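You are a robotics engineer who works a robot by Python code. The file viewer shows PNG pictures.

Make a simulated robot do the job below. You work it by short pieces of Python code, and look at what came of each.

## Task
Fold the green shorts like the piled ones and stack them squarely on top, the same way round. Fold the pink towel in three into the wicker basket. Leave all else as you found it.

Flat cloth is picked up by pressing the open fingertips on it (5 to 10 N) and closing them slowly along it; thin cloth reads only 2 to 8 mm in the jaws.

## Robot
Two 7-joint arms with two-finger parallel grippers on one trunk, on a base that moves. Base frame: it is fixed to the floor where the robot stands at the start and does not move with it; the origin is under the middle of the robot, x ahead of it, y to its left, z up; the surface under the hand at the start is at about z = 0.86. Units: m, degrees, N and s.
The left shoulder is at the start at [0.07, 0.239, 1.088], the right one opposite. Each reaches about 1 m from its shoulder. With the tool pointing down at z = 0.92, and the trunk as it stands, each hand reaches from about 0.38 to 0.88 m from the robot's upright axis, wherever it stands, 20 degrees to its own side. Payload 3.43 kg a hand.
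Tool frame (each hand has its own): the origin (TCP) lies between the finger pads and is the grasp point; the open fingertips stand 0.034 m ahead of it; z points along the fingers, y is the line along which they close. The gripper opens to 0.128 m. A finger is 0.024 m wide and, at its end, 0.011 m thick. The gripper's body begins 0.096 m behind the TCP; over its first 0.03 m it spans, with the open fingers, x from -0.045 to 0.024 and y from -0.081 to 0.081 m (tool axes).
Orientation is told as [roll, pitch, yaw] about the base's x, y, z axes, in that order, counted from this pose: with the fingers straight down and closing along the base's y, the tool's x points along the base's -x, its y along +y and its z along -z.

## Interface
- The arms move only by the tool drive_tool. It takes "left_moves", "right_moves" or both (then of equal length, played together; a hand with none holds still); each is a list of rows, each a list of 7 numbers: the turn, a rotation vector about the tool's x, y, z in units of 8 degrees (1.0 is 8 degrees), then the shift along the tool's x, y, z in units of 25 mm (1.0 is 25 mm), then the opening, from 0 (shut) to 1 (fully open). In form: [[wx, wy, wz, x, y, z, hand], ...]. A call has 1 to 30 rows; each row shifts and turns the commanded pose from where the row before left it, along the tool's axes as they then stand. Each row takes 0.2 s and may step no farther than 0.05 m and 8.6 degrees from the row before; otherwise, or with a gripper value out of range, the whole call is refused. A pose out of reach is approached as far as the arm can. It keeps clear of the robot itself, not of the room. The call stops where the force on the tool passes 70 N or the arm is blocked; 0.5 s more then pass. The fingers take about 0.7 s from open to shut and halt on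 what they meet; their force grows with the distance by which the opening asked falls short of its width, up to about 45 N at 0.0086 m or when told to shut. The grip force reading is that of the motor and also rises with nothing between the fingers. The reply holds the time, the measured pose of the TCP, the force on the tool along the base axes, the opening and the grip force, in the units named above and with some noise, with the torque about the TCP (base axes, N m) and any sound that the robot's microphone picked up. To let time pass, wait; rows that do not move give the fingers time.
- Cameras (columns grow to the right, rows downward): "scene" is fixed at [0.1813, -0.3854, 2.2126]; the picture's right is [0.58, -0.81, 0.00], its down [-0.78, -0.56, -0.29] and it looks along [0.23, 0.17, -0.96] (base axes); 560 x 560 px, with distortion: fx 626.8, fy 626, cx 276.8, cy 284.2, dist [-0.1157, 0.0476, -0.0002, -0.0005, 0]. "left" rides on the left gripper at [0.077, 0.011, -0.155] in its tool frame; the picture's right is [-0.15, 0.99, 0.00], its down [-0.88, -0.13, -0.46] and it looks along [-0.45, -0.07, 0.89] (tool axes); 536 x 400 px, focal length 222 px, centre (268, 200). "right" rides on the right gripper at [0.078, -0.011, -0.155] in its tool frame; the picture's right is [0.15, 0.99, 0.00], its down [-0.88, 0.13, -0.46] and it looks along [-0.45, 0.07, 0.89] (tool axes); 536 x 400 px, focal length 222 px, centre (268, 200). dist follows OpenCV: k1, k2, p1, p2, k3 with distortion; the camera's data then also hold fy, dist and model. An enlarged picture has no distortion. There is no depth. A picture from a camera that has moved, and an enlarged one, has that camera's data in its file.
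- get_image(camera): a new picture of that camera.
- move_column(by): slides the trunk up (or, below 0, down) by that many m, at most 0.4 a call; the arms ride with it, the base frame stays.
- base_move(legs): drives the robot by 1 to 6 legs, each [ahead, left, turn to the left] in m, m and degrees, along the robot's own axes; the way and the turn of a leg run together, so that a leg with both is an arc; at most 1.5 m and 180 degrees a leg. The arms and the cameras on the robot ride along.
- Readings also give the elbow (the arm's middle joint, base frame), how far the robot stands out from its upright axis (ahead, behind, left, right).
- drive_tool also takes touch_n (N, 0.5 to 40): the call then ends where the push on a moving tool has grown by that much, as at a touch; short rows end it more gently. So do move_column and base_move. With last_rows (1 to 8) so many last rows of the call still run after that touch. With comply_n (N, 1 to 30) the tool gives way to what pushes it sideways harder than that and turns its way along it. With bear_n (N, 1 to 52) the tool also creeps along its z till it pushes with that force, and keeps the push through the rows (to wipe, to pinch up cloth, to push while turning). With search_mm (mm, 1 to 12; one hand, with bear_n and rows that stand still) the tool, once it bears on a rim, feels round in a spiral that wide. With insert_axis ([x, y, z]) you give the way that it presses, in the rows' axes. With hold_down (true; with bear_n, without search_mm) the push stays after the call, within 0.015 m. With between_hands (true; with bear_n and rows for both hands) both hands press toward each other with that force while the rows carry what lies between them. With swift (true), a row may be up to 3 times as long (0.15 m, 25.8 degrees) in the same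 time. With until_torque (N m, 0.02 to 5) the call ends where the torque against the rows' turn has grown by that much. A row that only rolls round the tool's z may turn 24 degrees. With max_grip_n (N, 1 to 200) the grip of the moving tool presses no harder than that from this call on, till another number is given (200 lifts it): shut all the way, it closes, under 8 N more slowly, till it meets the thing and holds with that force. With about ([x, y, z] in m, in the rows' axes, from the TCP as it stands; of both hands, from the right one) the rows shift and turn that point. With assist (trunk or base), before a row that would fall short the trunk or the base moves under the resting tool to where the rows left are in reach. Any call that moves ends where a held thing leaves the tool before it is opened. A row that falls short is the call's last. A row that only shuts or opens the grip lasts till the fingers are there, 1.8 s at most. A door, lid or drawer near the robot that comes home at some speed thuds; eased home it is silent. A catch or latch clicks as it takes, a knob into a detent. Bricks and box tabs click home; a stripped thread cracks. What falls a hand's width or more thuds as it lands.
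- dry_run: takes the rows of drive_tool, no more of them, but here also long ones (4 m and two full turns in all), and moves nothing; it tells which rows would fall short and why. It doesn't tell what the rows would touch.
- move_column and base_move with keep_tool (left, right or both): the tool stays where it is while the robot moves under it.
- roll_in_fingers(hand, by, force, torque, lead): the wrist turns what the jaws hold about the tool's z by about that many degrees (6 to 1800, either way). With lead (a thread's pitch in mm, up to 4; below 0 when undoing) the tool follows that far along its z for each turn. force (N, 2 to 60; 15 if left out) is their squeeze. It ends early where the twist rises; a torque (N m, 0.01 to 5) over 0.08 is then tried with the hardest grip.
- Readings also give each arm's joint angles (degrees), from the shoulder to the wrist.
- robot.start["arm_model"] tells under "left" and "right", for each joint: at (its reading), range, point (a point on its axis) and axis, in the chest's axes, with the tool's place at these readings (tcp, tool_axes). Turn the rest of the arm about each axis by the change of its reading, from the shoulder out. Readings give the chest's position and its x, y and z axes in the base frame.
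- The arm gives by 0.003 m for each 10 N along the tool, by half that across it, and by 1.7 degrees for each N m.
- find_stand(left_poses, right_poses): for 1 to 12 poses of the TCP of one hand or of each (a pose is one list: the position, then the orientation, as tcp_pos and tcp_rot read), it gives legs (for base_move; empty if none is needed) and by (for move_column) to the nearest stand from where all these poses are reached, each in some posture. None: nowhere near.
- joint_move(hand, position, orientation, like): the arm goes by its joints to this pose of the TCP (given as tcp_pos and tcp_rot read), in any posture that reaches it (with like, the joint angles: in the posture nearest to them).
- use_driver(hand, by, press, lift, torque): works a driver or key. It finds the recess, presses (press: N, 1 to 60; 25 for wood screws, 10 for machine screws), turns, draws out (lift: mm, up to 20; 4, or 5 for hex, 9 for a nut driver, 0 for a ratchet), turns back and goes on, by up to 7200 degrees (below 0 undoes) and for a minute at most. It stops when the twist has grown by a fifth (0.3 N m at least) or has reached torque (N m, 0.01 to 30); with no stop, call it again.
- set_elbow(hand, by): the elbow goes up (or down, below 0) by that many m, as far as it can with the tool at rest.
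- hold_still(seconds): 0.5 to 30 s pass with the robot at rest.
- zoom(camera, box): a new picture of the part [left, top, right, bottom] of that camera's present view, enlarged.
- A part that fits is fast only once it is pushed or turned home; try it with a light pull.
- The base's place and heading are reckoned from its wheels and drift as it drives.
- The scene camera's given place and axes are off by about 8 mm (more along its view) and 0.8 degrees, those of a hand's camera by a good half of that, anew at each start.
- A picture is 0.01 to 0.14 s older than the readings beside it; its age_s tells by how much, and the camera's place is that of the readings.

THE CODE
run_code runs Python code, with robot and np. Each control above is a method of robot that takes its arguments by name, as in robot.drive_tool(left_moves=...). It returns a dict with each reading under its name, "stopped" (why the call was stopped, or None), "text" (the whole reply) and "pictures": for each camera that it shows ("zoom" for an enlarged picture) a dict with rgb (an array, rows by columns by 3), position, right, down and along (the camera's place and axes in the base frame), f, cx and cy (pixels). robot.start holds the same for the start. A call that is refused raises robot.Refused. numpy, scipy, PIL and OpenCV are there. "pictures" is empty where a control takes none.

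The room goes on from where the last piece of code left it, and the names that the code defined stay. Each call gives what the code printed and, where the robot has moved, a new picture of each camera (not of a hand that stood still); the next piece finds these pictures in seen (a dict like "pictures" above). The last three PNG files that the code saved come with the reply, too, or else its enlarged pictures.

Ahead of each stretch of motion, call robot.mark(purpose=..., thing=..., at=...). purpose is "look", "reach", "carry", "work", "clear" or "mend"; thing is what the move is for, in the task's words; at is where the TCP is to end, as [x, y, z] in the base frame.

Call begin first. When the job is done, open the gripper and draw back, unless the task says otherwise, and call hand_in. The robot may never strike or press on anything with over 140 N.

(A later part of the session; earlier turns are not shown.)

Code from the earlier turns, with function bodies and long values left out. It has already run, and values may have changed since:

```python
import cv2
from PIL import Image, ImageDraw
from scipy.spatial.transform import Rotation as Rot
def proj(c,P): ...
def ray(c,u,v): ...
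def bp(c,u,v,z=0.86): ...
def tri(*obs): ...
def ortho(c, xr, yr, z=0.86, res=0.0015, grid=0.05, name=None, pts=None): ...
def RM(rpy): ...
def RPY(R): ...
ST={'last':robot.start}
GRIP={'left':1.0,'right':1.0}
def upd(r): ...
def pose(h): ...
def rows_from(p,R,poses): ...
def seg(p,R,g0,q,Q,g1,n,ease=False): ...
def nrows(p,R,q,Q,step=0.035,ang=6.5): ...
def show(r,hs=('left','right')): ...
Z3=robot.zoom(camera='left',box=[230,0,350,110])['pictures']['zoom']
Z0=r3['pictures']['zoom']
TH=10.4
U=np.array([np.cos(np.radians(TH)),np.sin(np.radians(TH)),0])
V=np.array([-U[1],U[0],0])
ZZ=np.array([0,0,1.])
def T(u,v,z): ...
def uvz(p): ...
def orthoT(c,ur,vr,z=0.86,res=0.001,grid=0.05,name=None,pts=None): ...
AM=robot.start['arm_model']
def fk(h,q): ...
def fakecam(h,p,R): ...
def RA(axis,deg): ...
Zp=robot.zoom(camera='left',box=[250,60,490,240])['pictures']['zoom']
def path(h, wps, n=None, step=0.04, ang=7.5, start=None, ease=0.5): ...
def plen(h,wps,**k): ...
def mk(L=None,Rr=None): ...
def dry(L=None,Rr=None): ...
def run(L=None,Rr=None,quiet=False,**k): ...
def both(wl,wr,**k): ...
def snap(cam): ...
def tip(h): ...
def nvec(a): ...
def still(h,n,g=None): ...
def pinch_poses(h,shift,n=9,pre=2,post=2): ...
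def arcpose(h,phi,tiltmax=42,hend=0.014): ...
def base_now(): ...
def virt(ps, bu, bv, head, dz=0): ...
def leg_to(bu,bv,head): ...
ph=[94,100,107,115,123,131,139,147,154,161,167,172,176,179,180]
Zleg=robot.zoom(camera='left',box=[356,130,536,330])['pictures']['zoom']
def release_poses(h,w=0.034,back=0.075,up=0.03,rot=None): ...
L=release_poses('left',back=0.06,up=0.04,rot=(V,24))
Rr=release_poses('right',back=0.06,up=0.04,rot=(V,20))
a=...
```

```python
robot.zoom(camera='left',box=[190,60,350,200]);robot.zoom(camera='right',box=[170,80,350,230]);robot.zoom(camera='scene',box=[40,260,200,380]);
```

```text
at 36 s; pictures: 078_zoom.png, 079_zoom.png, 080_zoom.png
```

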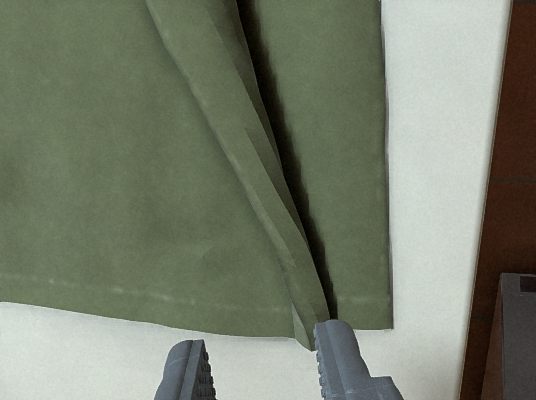

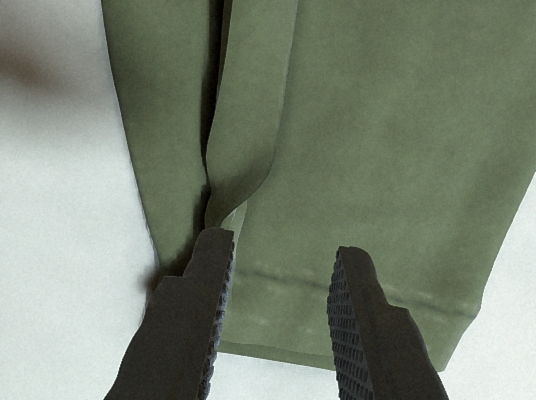

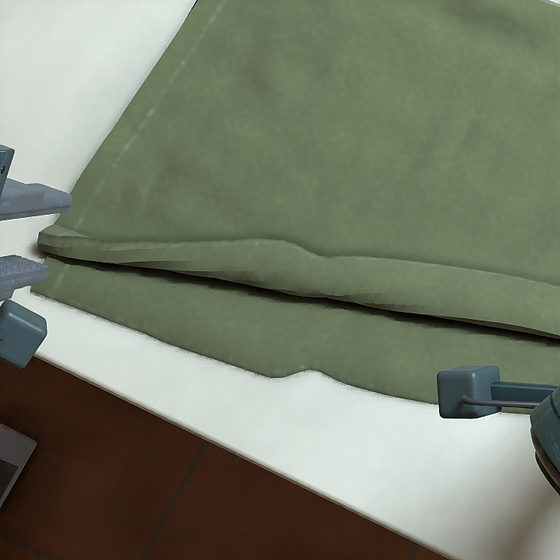

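```python
print('leg foot',[uvz(bp(Zleg,*q,z=0.0)).round(3) for q in [(313,47),(338,50)]])
print('dryer corner',uvz(bp(Zleg,376,106,z=0.02)).round(3),uvz(bp(a,351,156,z=0.02)).round(3))
Zdo=robot.zoom(camera='left',box=[336,110,536,300])['pictures']['zoom']
print(uvz(Zdo['position']),uvz(Zleg['position']))
print(ST['last']['stands out'])
```

```text
leg foot [array([0.201, 0.407, 0.   ]), array([0.161, 0.404, 0.   ])]
dryer corner [0.073 0.487 0.02 ] [0.077 0.49  0.02 ]
[0.1385109  0.06445503 1.141     ] [0.10537888 0.06840082 1.0103    ]
[0.65, 0.3, 0.54, 0.61]
at 36 s; pictures: 081_zoom.png
```

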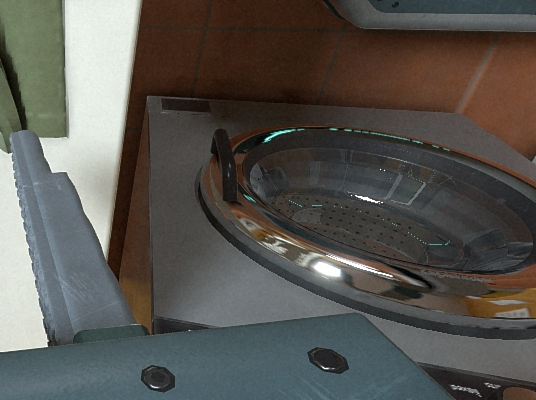

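```python
print('handle ends',tri((Zleg,468,186),(Zdo,220,131))[0].round(3),uvz(tri((Zleg,468,186),(Zdo,220,131))[0]).round(3),uvz(tri((Zleg,460,295),(Zdo,230,201))[0]).round(3))
def bpv(c,u,v,vv):
    o,d=ray(c,u,v);o=uvz(o);d=uvz(d);return o+d*(vv-o[1])/d[1]
for q in [(197,185),(350,124),(400,325),(457,113),(152,320)]: print(q,bpv(Zdo,*q,0.48).round(3),bpv(Zdo,*q,0.43).round(3))
from scipy.optimize import least_squares
def ik(h,p,R,q0,w=0.002):
    rg=np.array(AM[h]['range'])
    def f(q):
        pp,RR,_,_=fk(h,q)
        return np.r_[(pp-p),0.25*Rot.from_matrix(RR@R.T).as_rotvec(),w*np.radians(q-q0)]
    s=least_squares(f,np.clip(q0,rg[:,0]+3.1,rg[:,1]-3.1),bounds=(rg[:,0]+3,rg[:,1]-3),x_scale=50)
    return s.x,np.linalg.norm(s.fun[:6])
def chest_pose(p,R,bu,bv,hd,cz=1.0875):
    M=RA(ZZ,-(hd+TH));return M@(np.array(p)-T(bu,bv,cz))-np.array([0.005,0,0]),M@R
def wrist_d(h,p,R,bu,bv,hd,cz=1.0875):
    pc,Rc=chest_pose(p,R,bu,bv,hd,cz);return np.linalg.norm(pc-Rc[:,2]*0.236-np.array(AM[h]['point'][1]))
def octa(bu,bv,hd):
    P=np.array([[.29,.11],[.13,.267],[-.13,.267],[-.29,.11],[-.29,-.11],[-.13,-.267],[.13,-.267],[.29,-.11]])
    return P@RA(ZZ,hd)[:2,:2].T+[bu,bv]
def clear(bu,bv,hd):
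    P=octa(bu,bv,hd).astype(np.float32)
    dl=min(-cv2.pointPolygonTest(P,q,True) for q in [(0.16,0.403),(0.2,0.403)])
    return round(dl,3),round(0.48-P[:,1].max(),3)
for bu,bv,hd in [(-0.02,0.10,75),(0.0,0.12,75),(0.02,0.10,75),(-0.03,0.13,75),(0.0,0.12,65),(0.0,0.12,85),(0.04,0.08,70)]:
    o=[]
    for tu,tv in [(0,0),(15,0),(20,0),(20,-15)]:
        Q=RA(U,tv)@RA(V,-tu)@RM([0,0,TH])
        o.append((tu,tv,round(wrist_d('right',T(0.585,0.78,0.89)-Q[:,2]*0.034,Q,bu,bv,hd,1.15),3),round(wrist_d('left',T(0.365,0.78,0.89)-Q[:,2]*0.034,Q,bu,bv,hd,1.15),3)))
    print(bu,bv,hd,clear(bu,bv,hd),o)
```

```text
handle ends [-0.089  0.385  0.395] [-0.018  0.395  0.395] [-0.031  0.447  0.515]
(197, 185) [0.    0.48  0.423] [0.017 0.43  0.509]
(350, 124) [-0.3    0.48   0.118] [-0.247  0.43   0.241]
(400, 325) [-0.183  0.48   0.674] [-0.144  0.43   0.73 ]
(457, 113) [-0.512  0.48   0.019] [-0.434  0.43   0.154]
(152, 320) [0.072 0.48  0.736] [0.08  0.43  0.785]
-0.02 0.1 75 (0.049, np.float32(0.071)) [(0, 0, np.float64(0.762), np.float64(0.813)), (15, 0, np.float64(0.732), np.float64(0.763)), (20, 0, np.float64(0.724), np.float64(0.747)), (20, -15, np.float64(0.785), np.float64(0.797))]
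0.0 0.12 75 (0.025, np.float32(0.051)) [(0, 0, np.float64(0.735), np.float64(0.784)), (15, 0, np.float64(0.706), np.float64(0.734)), (20, 0, np.float64(0.698), np.float64(0.719)), (20, -15, np.float64(0.76), np.float64(0.769))]
0.02 0.1 75 (0.039, np.float32(0.071)) [(0, 0, np.float64(0.744), np.float64(0.784)), (15, 0, np.float64(0.718), np.float64(0.735)), (20, 0, np.float64(0.71), np.float64(0.721)), (20, -15, np.float64(0.773), np.float64(0.772))]
-0.03 0.13 75 (0.023, np.float32(0.041)) [(0, 0, np.float64(0.741), np.float64(0.8)), (15, 0, np.float64(0.709), np.float64(0.748)), (20, 0, np.float64(0.7), np.float64(0.732)), (20, -15, np.float64(0.761), np.float64(0.781))]
0.0 0.12 65 (0.034, np.float32(0.051)) [(0, 0, np.float64(0.775), np.float64(0.742)), (15, 0, np.float64(0.747), np.float64(0.691)), (20, 0, np.float64(0.74), np.float64(0.676)), (20, -15, np.float64(0.802), np.float64(0.725))]
0.0 0.12 85 (0.022, np.float32(0.062)) [(0, 0, np.float64(0.699), np.float64(0.825)), (15, 0, np.float64(0.668), np.float64(0.776)), (20, 0, np.float64(0.659), np.float64(0.761)), (20, -15, np.float64(0.721), np.float64(0.811))]
0.04 0.08 70 (0.055, np.float32(0.09)) [(0, 0, np.float64(0.775), np.float64(0.763)), (15, 0, np.float64(0.751), np.float64(0.716)), (20, 0, np.float64(0.744), np.float64(0.702)), (20, -15, np.float64(0.808), np.float64(0.755))]
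at 36 s; pictures: none, as the robot has not moved
```

```python
n17=nvec(17)
sL=T(0.274,0.096,0);sR=T(0.345,-0.124,0)
QL=RM([0,0,TH+197]);QR=RM([0,0,TH-163]);g=0.10/0.128
L,Rr=both([(sL+[0,0.01,0.965],RM([0,0,TH+170]),0.7),(sL+[0,0,0.9045],QL,g)],[(sR+[0,-0.01,0.965],RM([0,0,TH-138]),0.7),(sR+[0,0,0.9045],QR,g)])
L+= [L[-1]];Rr+=[Rr[-1]]
if dry(L,Rr):
    robot.mark(purpose='mend',thing='green shorts, turned-back side edge',at=(sL+[0,0,0.902]).tolist())
    r=run(L,Rr)
```

```text
dry: every row is in reach
t 40.7 stopped: None
  left [0.2521, 0.1442, 0.9037] [-0.1, -0.4, -152.6] F [0.3, -0.1, 0.4] w 0.1007 gf 0.1 elb [0.041, 0.374, 1.28] q [120.6, 20.8, -126.2, 100.8, -63.3, 63.6, 80.8]
  right [0.3624, -0.0598, 0.905] [0.1, 0.3, -152.4] F [-0.4, 0.2, 0.4] w 0.1009 gf 0.0 elb [0.211, -0.363, 1.192] q [106.4, 24.5, -107.7, 87.0, -74.9, 80.1, 42.3]
  base [-0.3122, -0.0663, 11.3] chest [-0.3084, -0.0678, 1.0872]
  > left joints allow a turn about the tool's z of: [260.0, -100.0]
  > right joints allow a turn about the tool's z of: [140.0, -210.0]
at 41 s; pictures: scene, right, left
```

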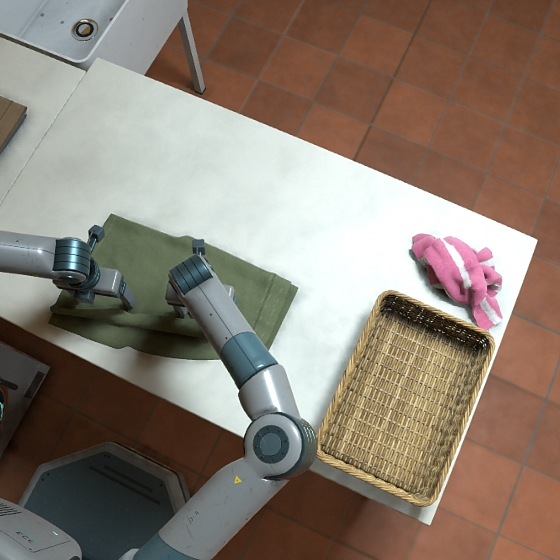

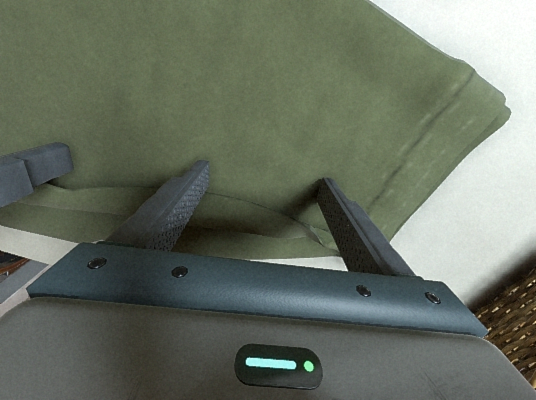

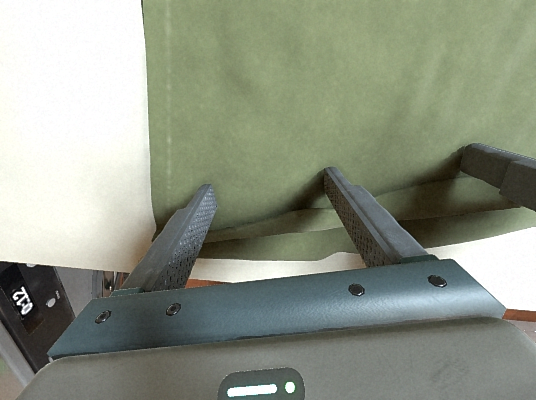

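```python
def stroke(h,d,z=0.9018):
    p,R=pose(h);p0=np.array([p[0],p[1],z]);out=[(p0-n17*0.002,R,GRIP[h])]
    for t in np.linspace(0.08,1,11): out.append((p0-n17*d*t,R,GRIP[h]))
    out.append((p0-n17*(d+0.006)+ZZ*0.01,R,GRIP[h]));out.append((p0-n17*(d+0.008)+ZZ*0.032,R,GRIP[h]))
    return out
L=stroke('left',0.105);Rr=stroke('right',0.115)
if dry(L,Rr):
    robot.mark(purpose='mend',thing='green shorts, turned-back side edge',at=L[-1][0].tolist())
    r=run(L,Rr)
    Z=robot.zoom(camera='scene',box=[20,150,320,450])['pictures']['zoom']
    orthoT(Z,(0.08,0.6),(-0.35,0.3),z=0.87,res=0.0007,name='o1.png',pts=[uvz(tip('left')),uvz(tip('right'))])
```

```text
dry: every row is in reach
t 44.0 stopped: None
  left [0.1513, 0.0912, 0.9338] [-0.1, -0.4, -152.6] F [-0.1, -0.6, -0.6] w 0.0997 gf 0.0 elb [0.017, 0.361, 1.327] q [127.9, 19.9, -123.0, 118.3, -63.2, 60.1, 97.0]
  right [0.2527, -0.1167, 0.9349] [0.1, 0.4, -152.4] F [0.4, -0.1, 0.3] w 0.1 gf 0.0 elb [0.177, -0.4439, 1.227] q [113.8, 35.4, -108.3, 112.5, -74.1, 79.1, 55.9]
  base [-0.3122, -0.0663, 11.3] chest [-0.309, -0.0683, 1.0875]
  > left joints allow a turn about the tool's z of: [280.0, -100.0]
  > right joints allow a turn about the tool's z of: [130.0, -230.0]
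at 44 s; pictures: scene, right, left, o1.png
```

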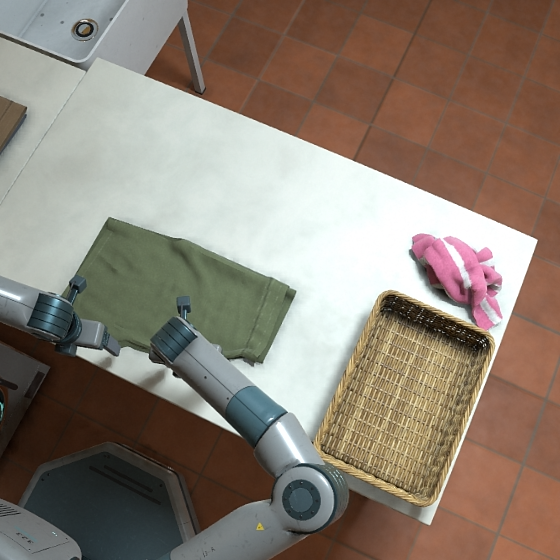

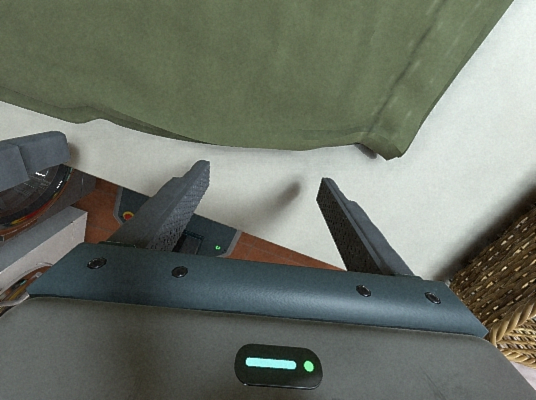

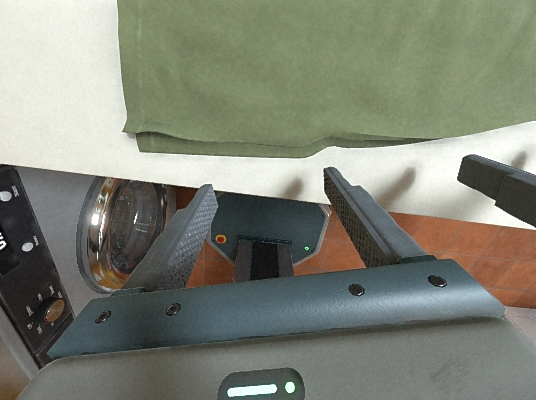

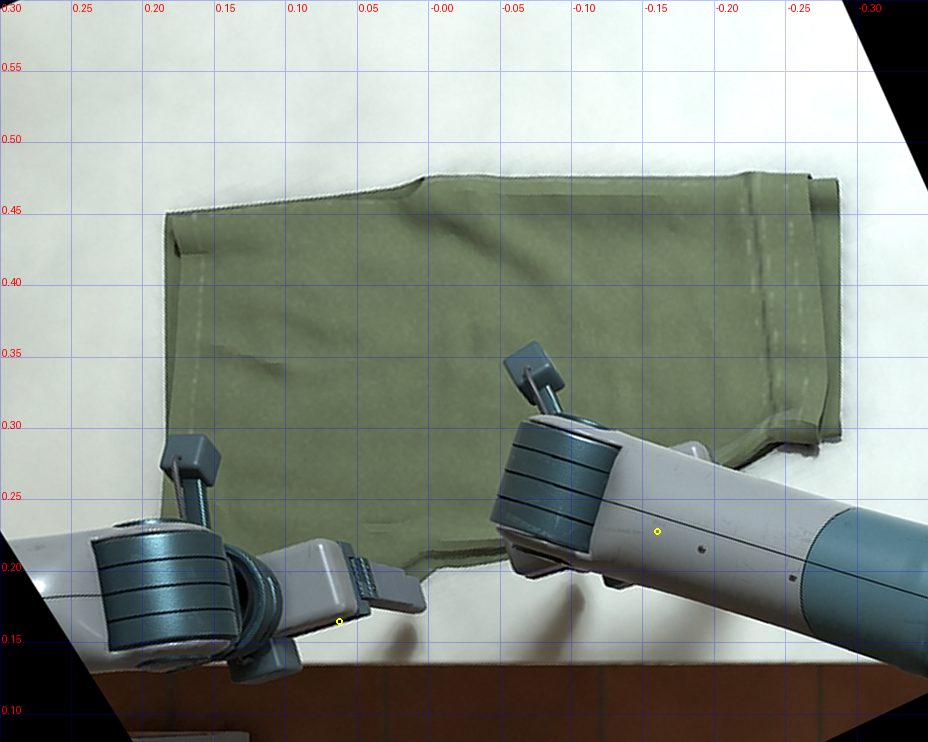

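```python
aS=snap('left');bS=snap('right')
robot.zoom(camera='scene',box=[0,95,45,155]);robot.zoom(camera='scene',box=[225,270,315,370])
def crop(c,box,k):
    im=Image.fromarray(c['rgb']).crop(box);return im.resize((im.width*k,im.height*k),Image.BICUBIC)
o=orthoT(Zp,(0.40,0.64),(0.50,0.60),z=0.878,res=0.00025,grid=0)
o2=orthoT(Z3,(0.40,0.64),(0.50,0.60),z=0.878,res=0.00025,grid=0)
o3=orthoT(Z0,(0.40,0.64),(0.50,0.60),z=0.878,res=0.00025,grid=0)
I=Image.new('RGB',(1200,960));I.paste(o,(0,0));I.paste(o2,(400,0));I.paste(o3,(800,0))
I=Image.fromarray(np.clip(np.array(I)*1.7,0,255).astype(np.uint8));I.save('o1.png')
Image.fromarray(robot.zoom(camera='scene',box=[0,95,45,155])['pictures']['zoom']['rgb']).save('o2.png')
Image.fromarray(robot.zoom(camera='scene',box=[225,270,315,370])['pictures']['zoom']['rgb']).save('o3.png')
```

```text
at 44 s; pictures: o1.png, o2.png, o3.png
```

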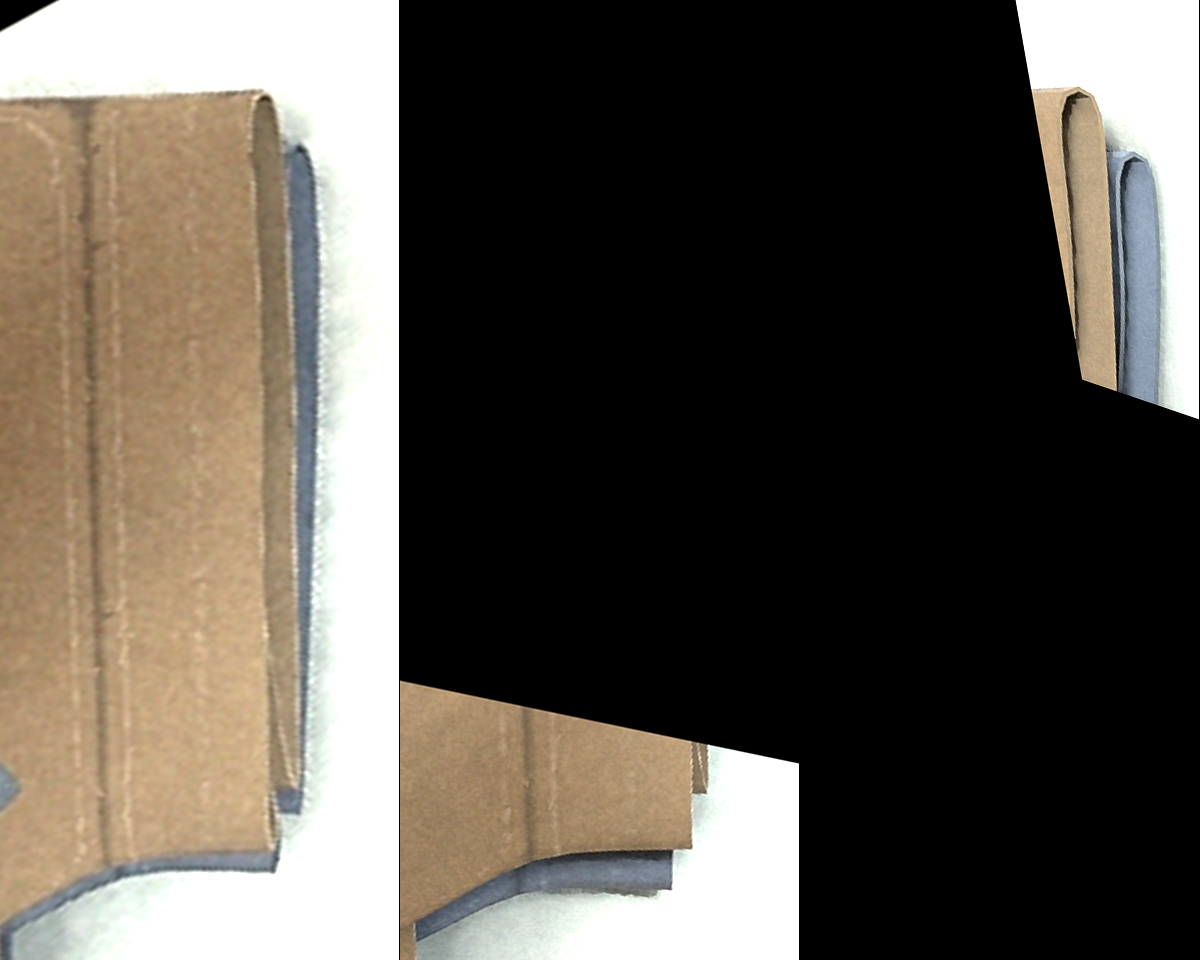

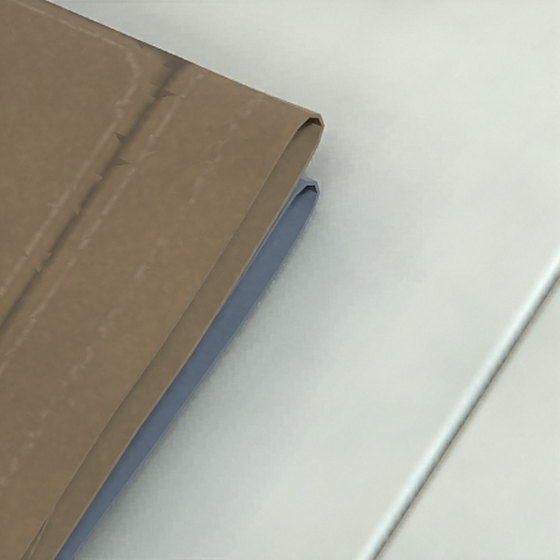

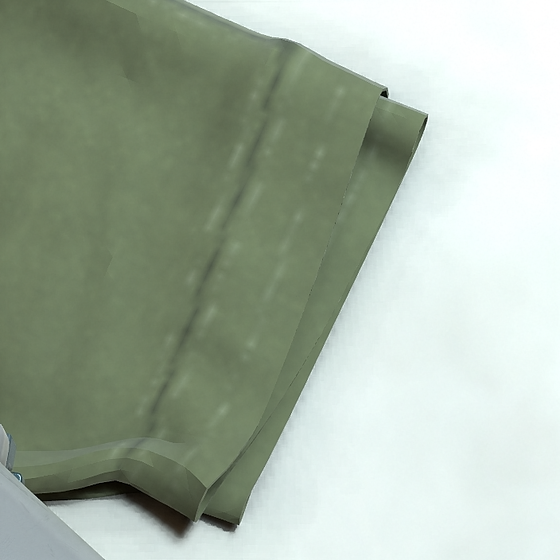

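```python
QL=RM([0,0,TH+180]);QR=RM([0,0,TH-180])
pL=T(0.234,-0.009,0);pR=T(0.450,-0.009,0)
# emulate: base turn, reach, lift, ride, lay
out={}
for h,p,Q in(('left',pL,QL),('right',pR,QR)):
    p0,R0_=pose(h)
    B=[virt([(p0,R0_,0.6)],-0.319+0.029*t,-0.009-0.011*t,0.9+34*t)[0] for t in (0.33,0.66,1)]
    C=virt(seg(p0,R0_,0.6,p+[0,0,0.94],Q,0.6,3)+[(p+[0,0,0.90],Q,0.6)],-0.29,-0.02,35)
    D=virt([(p+[0,0,z],Q,0.6) for z in (1.0,1.1,1.22)],-0.29,-0.02,35,0.18)
    uu=0.368 if h=='left' else 0.584
    E=[]
    for vv,zz_,tl in [(0.50,1.18,5),(0.58,1.10,12),(0.68,1.0,18),(0.78,0.895,22),(0.81,0.895,24)]:
        Qe=RA(V,-tl)@Q;E.append((T(uu,vv,zz_)-Qe[:,2]*0.034,Qe,0.6))
    out[h]=B+C+D+virt(E,0.0,0.10,73,0.18)
dry(out['left'],out['right'])
```

```text
dry: every row is in reach
at 44 s; pictures: scene
```

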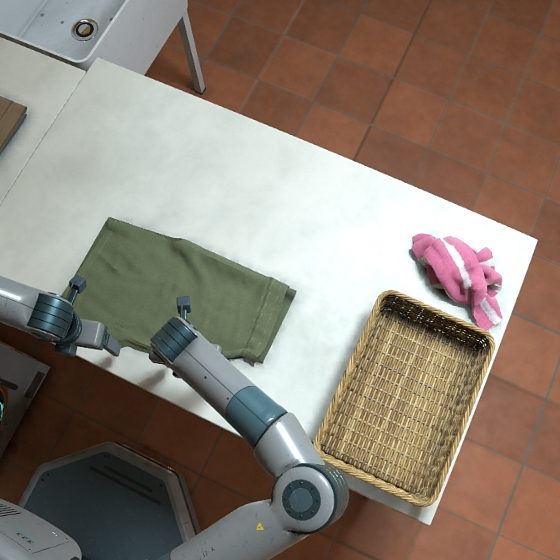

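```python
robot.mark(purpose='reach',thing='green shorts, cross-fold line',at=(pR+[0,0,0.9]).tolist())
lg=leg_to(-0.29,-0.02,35);print(lg)
r=upd(robot.base_move(legs=[lg],keep_tool='both'));show(r)
print(uvz(base_now()[0]),base_now()[1]-TH,r['stands out'])
W=0.072;g=W/0.128
L,Rr=both([(pL+[0,0,0.945],QL,g)],[(T(0.36,-0.10,0.965),RM([0,0,TH-173]),0.65),(pR+[0,0,0.945],QR,g)])
# let the right hand lead, so that the hands stay apart
L=[ (pose('left')[0],pose('left')[1],GRIP['left'])]*3+path('left',[(pL+[0,0,0.945],QL,g)],n=len(Rr)-3)
print(min(np.linalg.norm((l[0]-q[0])[:2]) for l,q in zip(L,Rr)))
if dry(L,Rr):
    r=run(L,Rr)
    a=snap('left');b=snap('right');S5=snap('scene')
    orthoT(a,(0.1,0.55),(-0.33,0.27),z=0.868,res=0.0007,name='o1.png',pts=[uvz(tip('left')),uvz(tip('right'))])
    orthoT(b,(0.1,0.55),(-0.33,0.27),z=0.868,res=0.0007,name='o2.png',pts=[uvz(tip('left')),uvz(tip('right'))])
```

```text
[0.02455126060823099, -0.019845885012165304, 34.099999999999994]
t 49.4 stopped: None
  left [0.1525, 0.0884, 0.9339] [-0.1, -0.1, -153.0] F [-0.7, 0.1, -0.5] w 0.0997 gf 0.0 elb [-0.067, 0.317, 1.297] q [121.6, -11.1, -107.7, 97.2, -59.3, 65.3, 78.8]
  right [0.2525, -0.1206, 0.9341] [-0.1, 0.2, -153.0] F [-0.3, 0.1, 0.2] w 0.1 gf 0.1 elb [0.276, -0.454, 1.12] q [128.4, 84.9, -112.5, 140.4, -76.1, 97.4, 73.3]
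  base [-0.2833, -0.0757, 44.5] chest [-0.279, -0.0741, 1.0875]
[-0.2923111  -0.02331529  0.        ] 34.1 [0.52, 0.3, 0.31, 0.74]
0.21128945556023754
dry: every row is in reach
t 52.5 stopped: None
  left [0.2316, 0.0332, 0.9448] [-0.1, 0.0, -169.6] F [-0.4, -0.4, 0.0] w 0.0717 gf 0.0 elb [-0.008, 0.275, 1.202] q [107.3, -21.0, -93.0, 76.2, -72.3, 85.0, 61.8]
  right [0.4441, 0.0728, 0.9448] [0.2, 0.2, -169.6] F [-0.3, -0.1, 0.4] w 0.071 gf 0.1 elb [0.346, -0.253, 1.197] q [116.1, 54.2, -114.6, 93.0, -75.7, 86.4, 69.3]
  base [-0.2833, -0.0758, 44.5] chest [-0.2782, -0.0732, 1.0884]
  > left joints allow a turn about the tool's z of: [230.0, -100.0]
  > right joints allow a turn about the tool's z of: [100.0, -240.0]
at 53 s; pictures: scene, right, left, o1.png, o2.png
```

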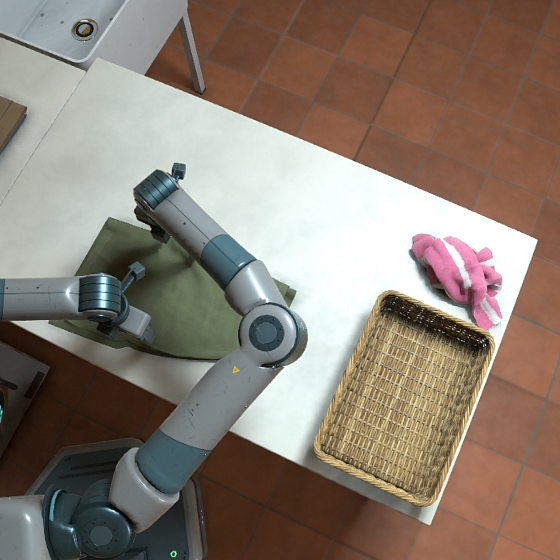

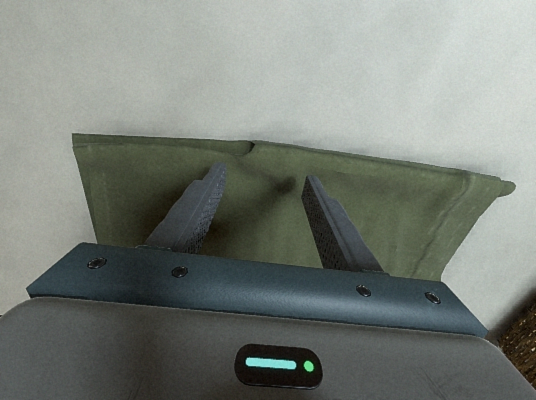

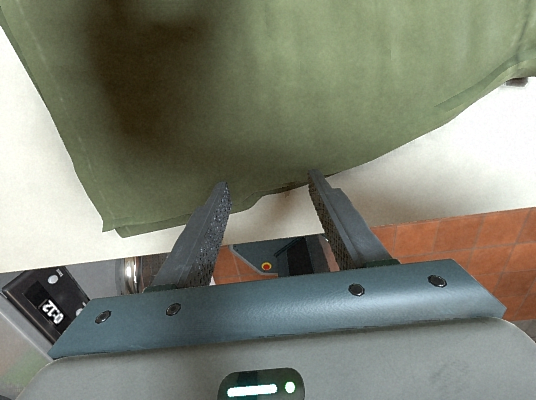

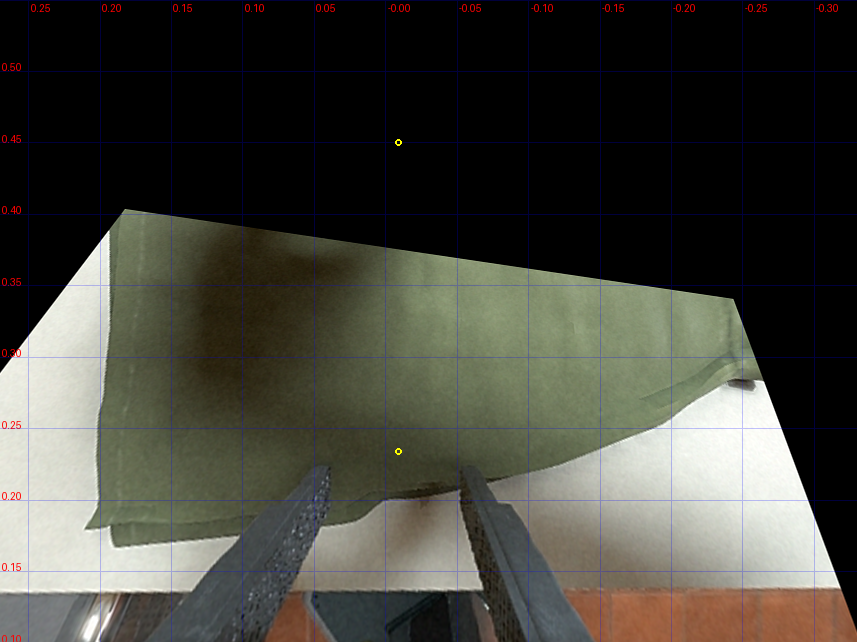

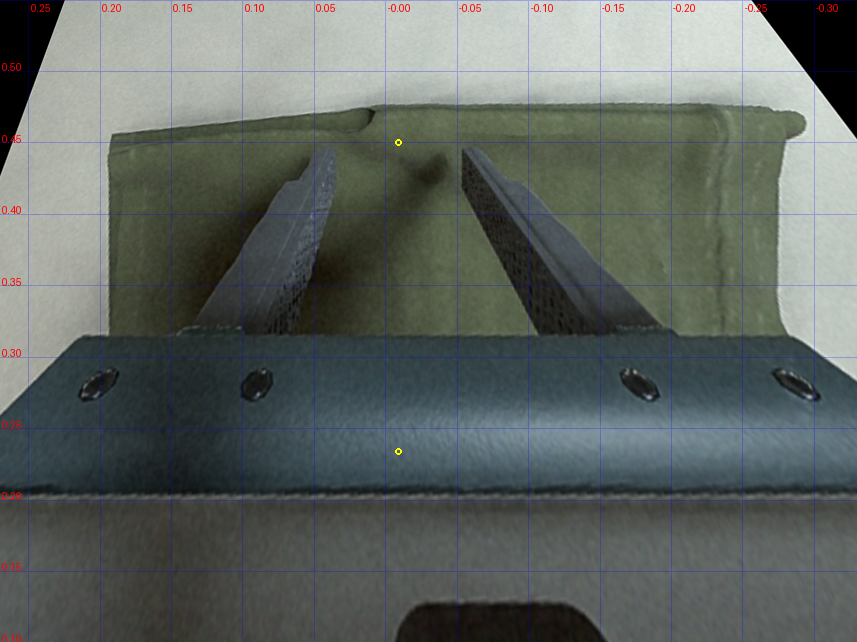

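```python
pL=T(0.232,-0.012,0);pR=T(0.448,-0.012,0)
def down_pinch(h,pt,Q,z0=0.908,n=10,wait=5):
    p,R=pose(h);g0=GRIP[h];q=np.array([pt[0],pt[1],z0])
    k=max(1,int(np.ceil(np.linalg.norm(q-p)/0.02)))
    out=seg(p,R,g0,q,Q,g0,k)+[(q,Q,g0)]*wait
    return out,[(q,Q,g0*(1-i/n)) for i in range(1,n+1)]+[(q,Q,0)]*2
L=seg(*pose('left'),g,pL+[0,0,0.909],QL,g,3,ease=True);Rr=seg(*pose('right'),g,pR+[0,0,0.909],QR,g,3,ease=True)
r=run(L,Rr,quiet=True)
r=run(still('left',6),still('right',6),bear_n=9)
def closing(h,n=11,shift=np.zeros(3),pre=1,post=3):
    p,R=pose(h);g0=GRIP[h];out=[(p,R,g0)]*pre
    for i in range(1,n+1):
        w=g0*(1-i/n)
        if w*0.128<0.013: w=0
        out.append((p+np.array(shift)*i/n,R,w))
    return out+[out[-1]]*post
r=run(closing('left'),closing('right'),bear_n=9)
robot.zoom(camera='left',box=[180,110,360,260]);robot.zoom(camera='right',box=[180,110,360,260]);
```

```text
t 55.1 stopped: None
  left [0.2305, 0.0307, 0.8982] [0.0, 0.2, -169.4] F [0.0, -0.6, 10.0] w 0.0717 gf 0.1 elb [-0.002, 0.276, 1.177] q [103.7, -21.6, -96.6, 77.5, -75.2, 81.5, 63.2]
  right [0.4419, 0.0692, 0.9076] [0.2, 0.1, -169.6] F [-0.5, 0.3, 8.7] w 0.071 gf 0.0 elb [0.35, -0.256, 1.18] q [112.7, 55.2, -115.1, 94.5, -78.0, 83.1, 70.0]
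  base [-0.2833, -0.0757, 44.5] chest [-0.2797, -0.0735, 1.0886]
  > left joints allow a turn about the tool's z of: [230.0, -90.0]
  > right joints allow a turn about the tool's z of: [100.0, -240.0]
t 58.6 stopped: stopped in row 8 (right hand): the held thing left the tool; the commanded pose is now the measured one
  left [0.2317, 0.0306, 0.8992] [0.1, 0.1, -169.8] F [-1.5, -1.2, 3.3] w 0.0259 gf 1.0 elb [-0.002, 0.276, 1.177] q [103.8, -21.5, -96.4, 77.4, -75.1, 81.6, 62.8]
  right [0.4427, 0.0688, 0.9003] [0.1, -0.2, -169.3] F [-1.5, -0.2, 4.1] w 0.0258 gf 1.4 elb [0.351, -0.256, 1.176] q [112.0, 55.3, -115.0, 94.5, -78.2, 82.7, 69.7]
  base [-0.2833, -0.0757, 44.5] chest [-0.2787, -0.0734, 1.0881]
  > left joints allow a turn about the tool's z of: [230.0, -90.0]
  > right joints allow a turn about the tool's z of: [100.0, -240.0]
  > stopped in row 8 (right hand): the held thing left the tool; the commanded pose is now the measured one
at 59 s; pictures: scene, right, left, 107_zoom.png, 108_zoom.png
```

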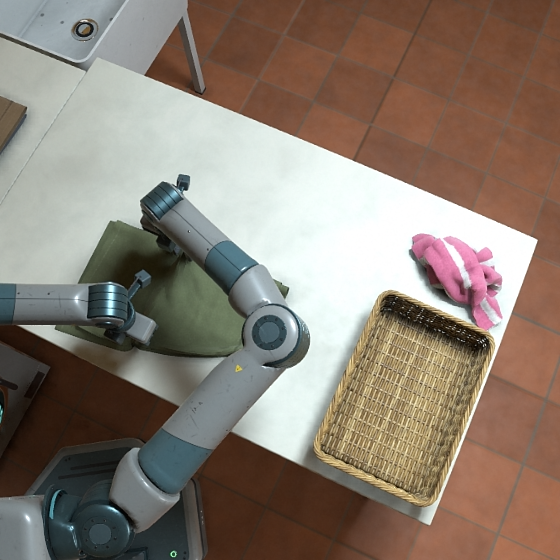

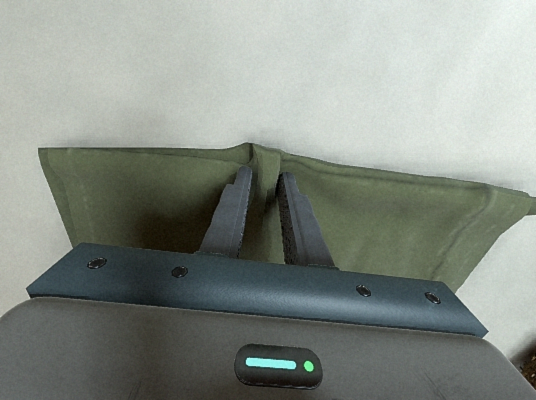

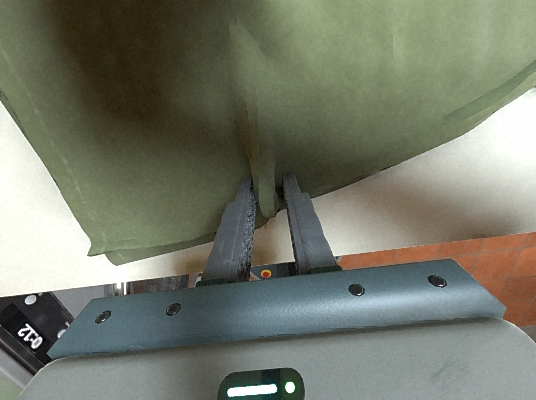

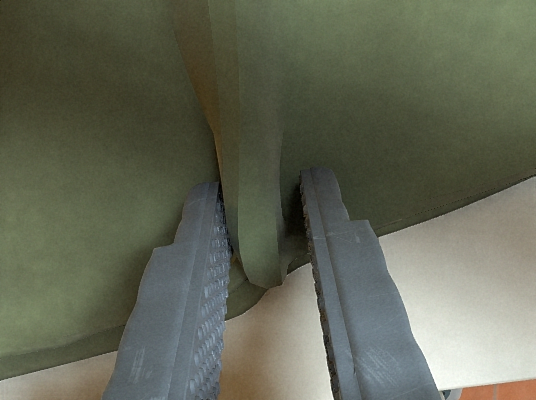

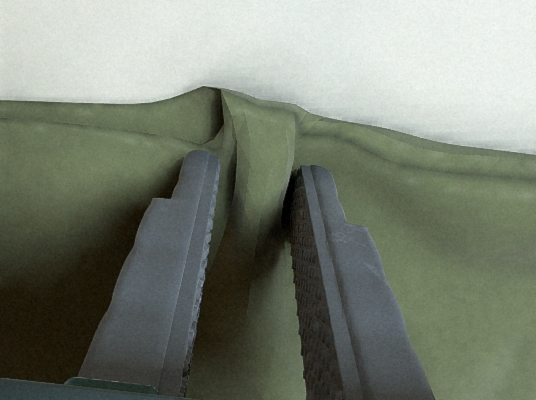

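```python
GRIP['left']=GRIP['right']=0.0258/0.128
def fin(h):
    p,R=pose(h);return [(p,R,GRIP[h])]*2+[(p,R,0.155),(p,R,0.11)]+[(p,R,0)]*4
r=run(fin('left'),fin('right'),bear_n=9)
robot.zoom(camera='left',box=[180,110,360,260]);robot.zoom(camera='right',box=[180,110,360,260]);
```

```text
t 60.3 stopped: stopped in row 4 (right hand): the held thing left the tool; the commanded pose is now the measured one
  left [0.2325, 0.0302, 0.8994] [0.4, 0.4, -169.7] F [-0.9, -0.8, 3.6] w 0.0147 gf 4.0 elb [-0.002, 0.277, 1.177] q [103.8, -21.4, -96.3, 77.6, -75.3, 81.3, 62.9]
  right [0.4432, 0.0698, 0.9003] [0.3, -0.2, -169.4] F [-1.5, -1.1, 4.2] w 0.0137 gf 2.6 elb [0.351, -0.254, 1.176] q [111.9, 55.1, -114.9, 94.3, -78.3, 82.9, 69.8]
  base [-0.2833, -0.0758, 44.5] chest [-0.2787, -0.0734, 1.0881]
  > left joints allow a turn about the tool's z of: [230.0, -100.0]
  > right joints allow a turn about the tool's z of: [100.0, -240.0]
  > stopped in row 4 (right hand): the held thing left the tool; the commanded pose is now the measured one
at 60 s; pictures: scene, right, left, 111_zoom.png, 112_zoom.png
```

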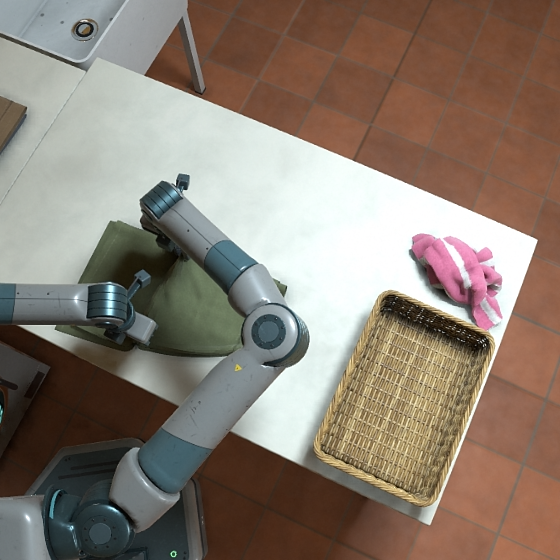

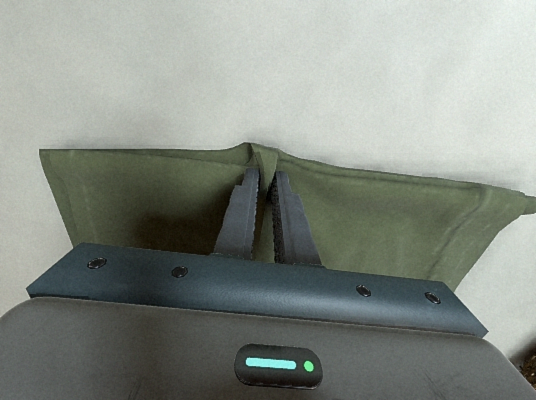

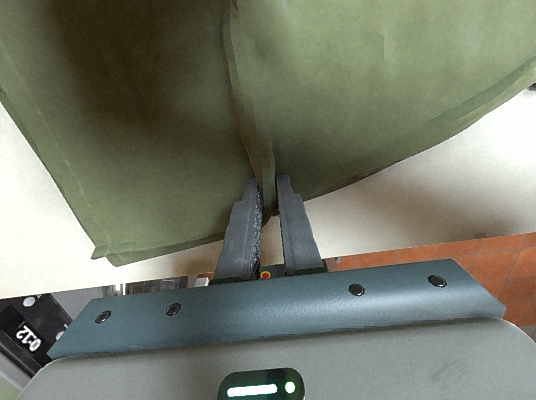

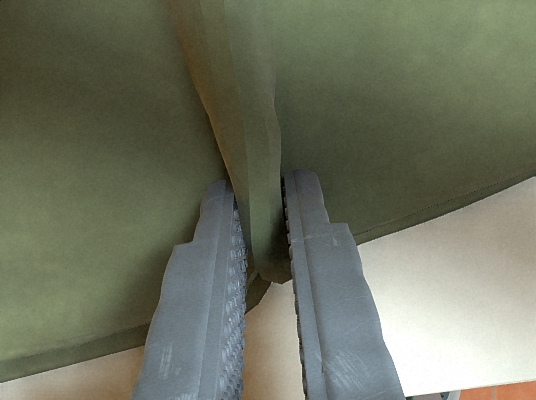

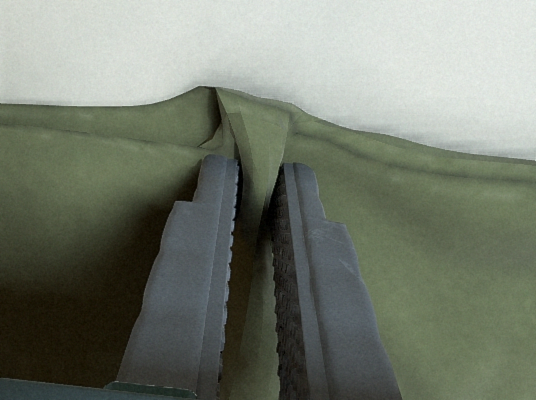

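```python
r=run(still('left',4,0),still('right',4,0))
robot.zoom(camera='left',box=[180,110,360,260]);robot.zoom(camera='right',box=[180,110,360,260]);
```

```text
t 61.7 stopped: None
  left [0.2332, 0.03, 0.9001] [0.5, 0.6, -169.8] F [0.5, -0.6, 4.9] w 0.0076 gf 35.7 elb [-0.002, 0.277, 1.178] q [103.8, -21.4, -96.3, 77.6, -75.5, 81.1, 63.0]
  right [0.4426, 0.0698, 0.9008] [0.2, -0.3, -169.3] F [-0.7, 0.3, 3.5] w 0.0025 gf 45.3 elb [0.351, -0.255, 1.176] q [111.9, 55.1, -114.8, 94.3, -78.2, 82.9, 69.7]
  base [-0.2833, -0.0757, 44.5] chest [-0.2787, -0.0733, 1.0884]
  > left joints allow a turn about the tool's z of: [230.0, -100.0]
  > right joints allow a turn about the tool's z of: [100.0, -240.0]
at 62 s; pictures: scene, right, left, 115_zoom.png, 116_zoom.png
```

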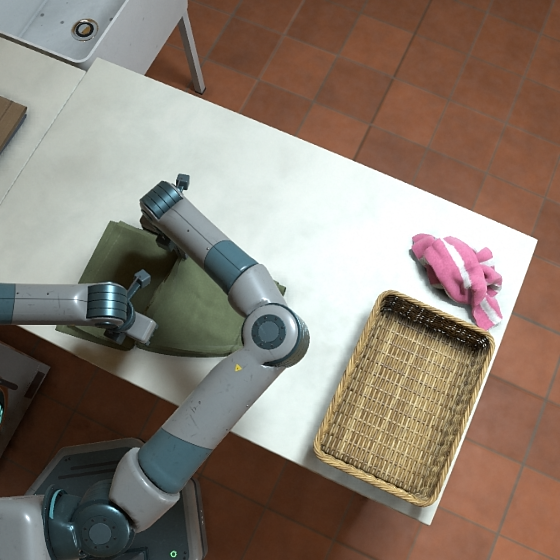

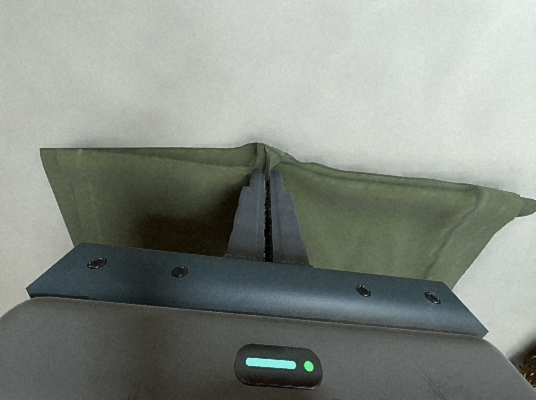

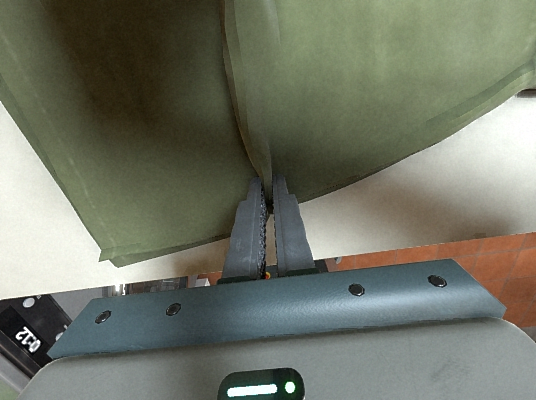

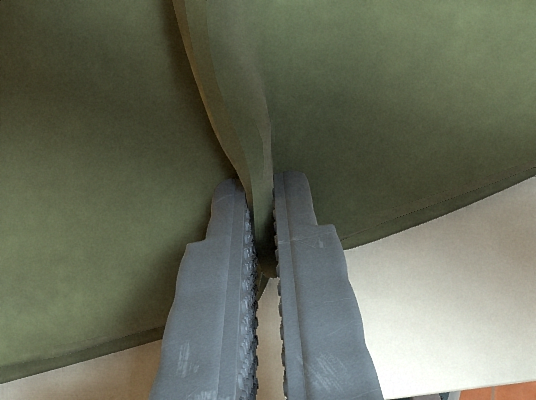

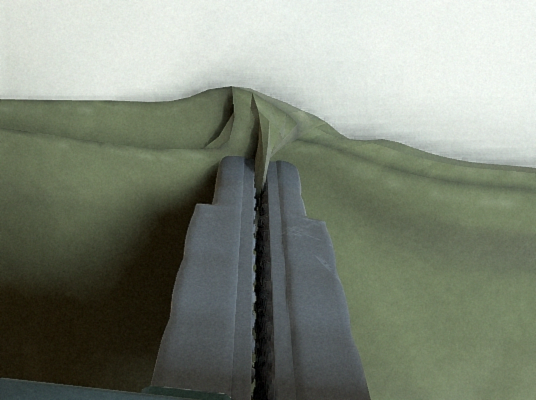

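```python
robot.mark(purpose='carry',thing='green shorts',at=T(0.584,0.78,0.93).tolist())
def lift(h,dz,n,d=np.zeros(3)):
    p,R=pose(h);return seg(p,R,0,p+ZZ*dz+d,R,0,n,ease=True)
r=run(lift('left',0.11,7),lift('right',0.11,7))
robot.zoom(camera='left',box=[130,60,410,270]);robot.zoom(camera='right',box=[130,60,410,270]);robot.zoom(camera='scene',box=[40,170,300,430]);
```

```text
t 64.0 stopped: None
  left [0.2329, 0.0298, 1.0083] [0.4, 0.5, -169.8] F [0.6, -0.3, -1.9] w 0.0076 gf 35.3 elb [-0.016, 0.267, 1.235] q [112.1, -21.0, -88.3, 73.0, -68.9, 89.3, 59.9]
  right [0.4428, 0.0695, 1.0092] [0.2, -0.4, -169.4] F [-0.8, -0.1, -0.6] w 0.0025 gf 44.5 elb [0.34, -0.253, 1.22] q [120.3, 53.3, -111.6, 89.9, -72.5, 93.6, 67.7]
  base [-0.2833, -0.0757, 44.5] chest [-0.2779, -0.0732, 1.0882]
  > left joints allow a turn about the tool's z of: [230.0, -80.0]
  > right joints allow a turn about the tool's z of: [110.0, -240.0]
at 64 s; pictures: scene, right, left, 119_zoom.png, 120_zoom.png, 121_zoom.png
```

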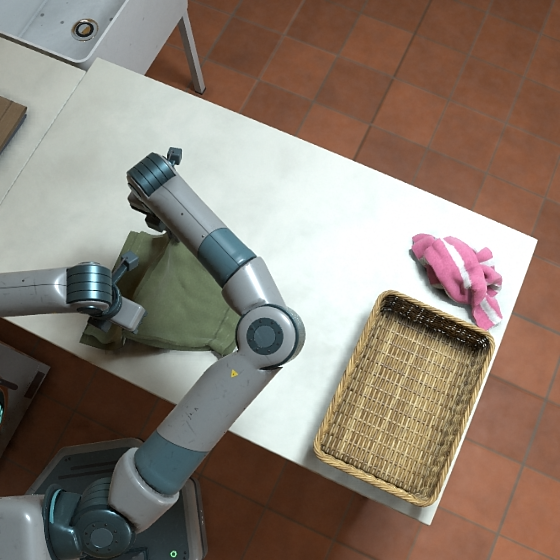

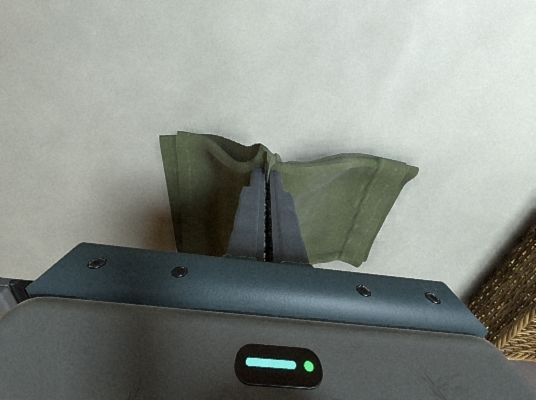

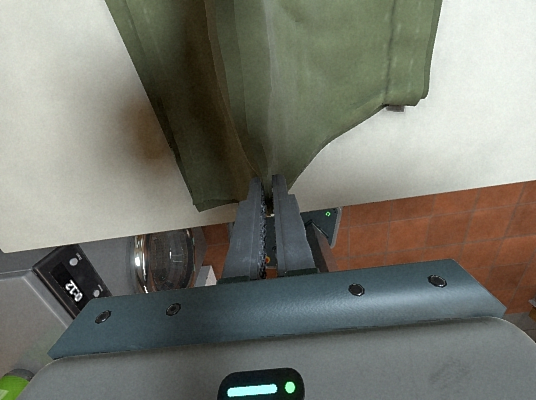

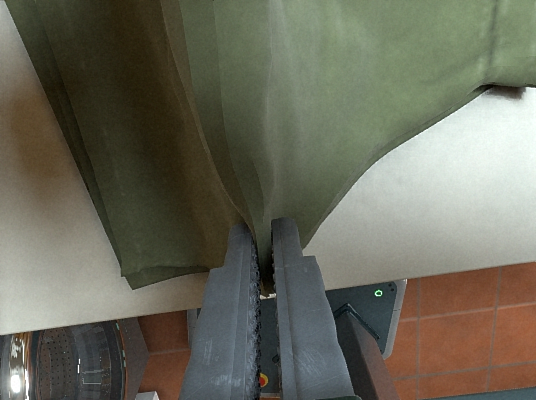

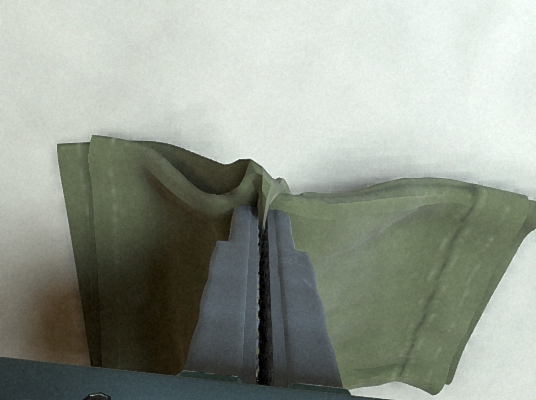

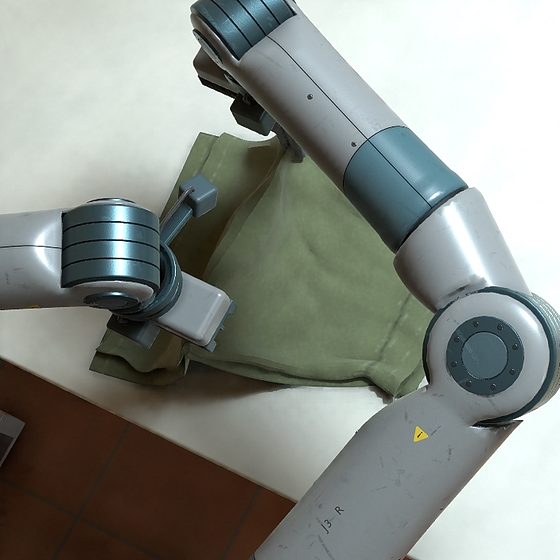

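```python
r=run(lift('left',0.045,3),lift('right',0.045,3),quiet=True)
r=upd(robot.move_column(by=0.18));show(r)
S6=snap('scene')
robot.zoom(camera='left',box=[130,0,410,270]);robot.zoom(camera='right',box=[130,60,410,270]);robot.zoom(camera='scene',box=[20,150,280,410]);
```

```text
t 68.1 stopped: None
  left [0.2339, 0.0295, 1.2318] [0.3, 0.4, -169.8] F [0.3, -0.3, -2.1] w 0.0076 gf 34.7 elb [-0.023, 0.258, 1.437] q [115.4, -21.3, -85.5, 69.4, -66.6, 92.9, 58.1]
  right [0.4421, 0.0694, 1.2327] [0.1, -0.1, -169.4] F [-0.4, 0.0, -0.9] w 0.0025 gf 45.4 elb [0.333, -0.25, 1.419] q [123.8, 51.9, -111.0, 87.4, -70.3, 97.3, 66.9]
  base [-0.2833, -0.0757, 44.5] chest [-0.2767, -0.073, 1.2681]
at 68 s; pictures: scene, right, left, 126_zoom.png, 127_zoom.png, 128_zoom.png
```

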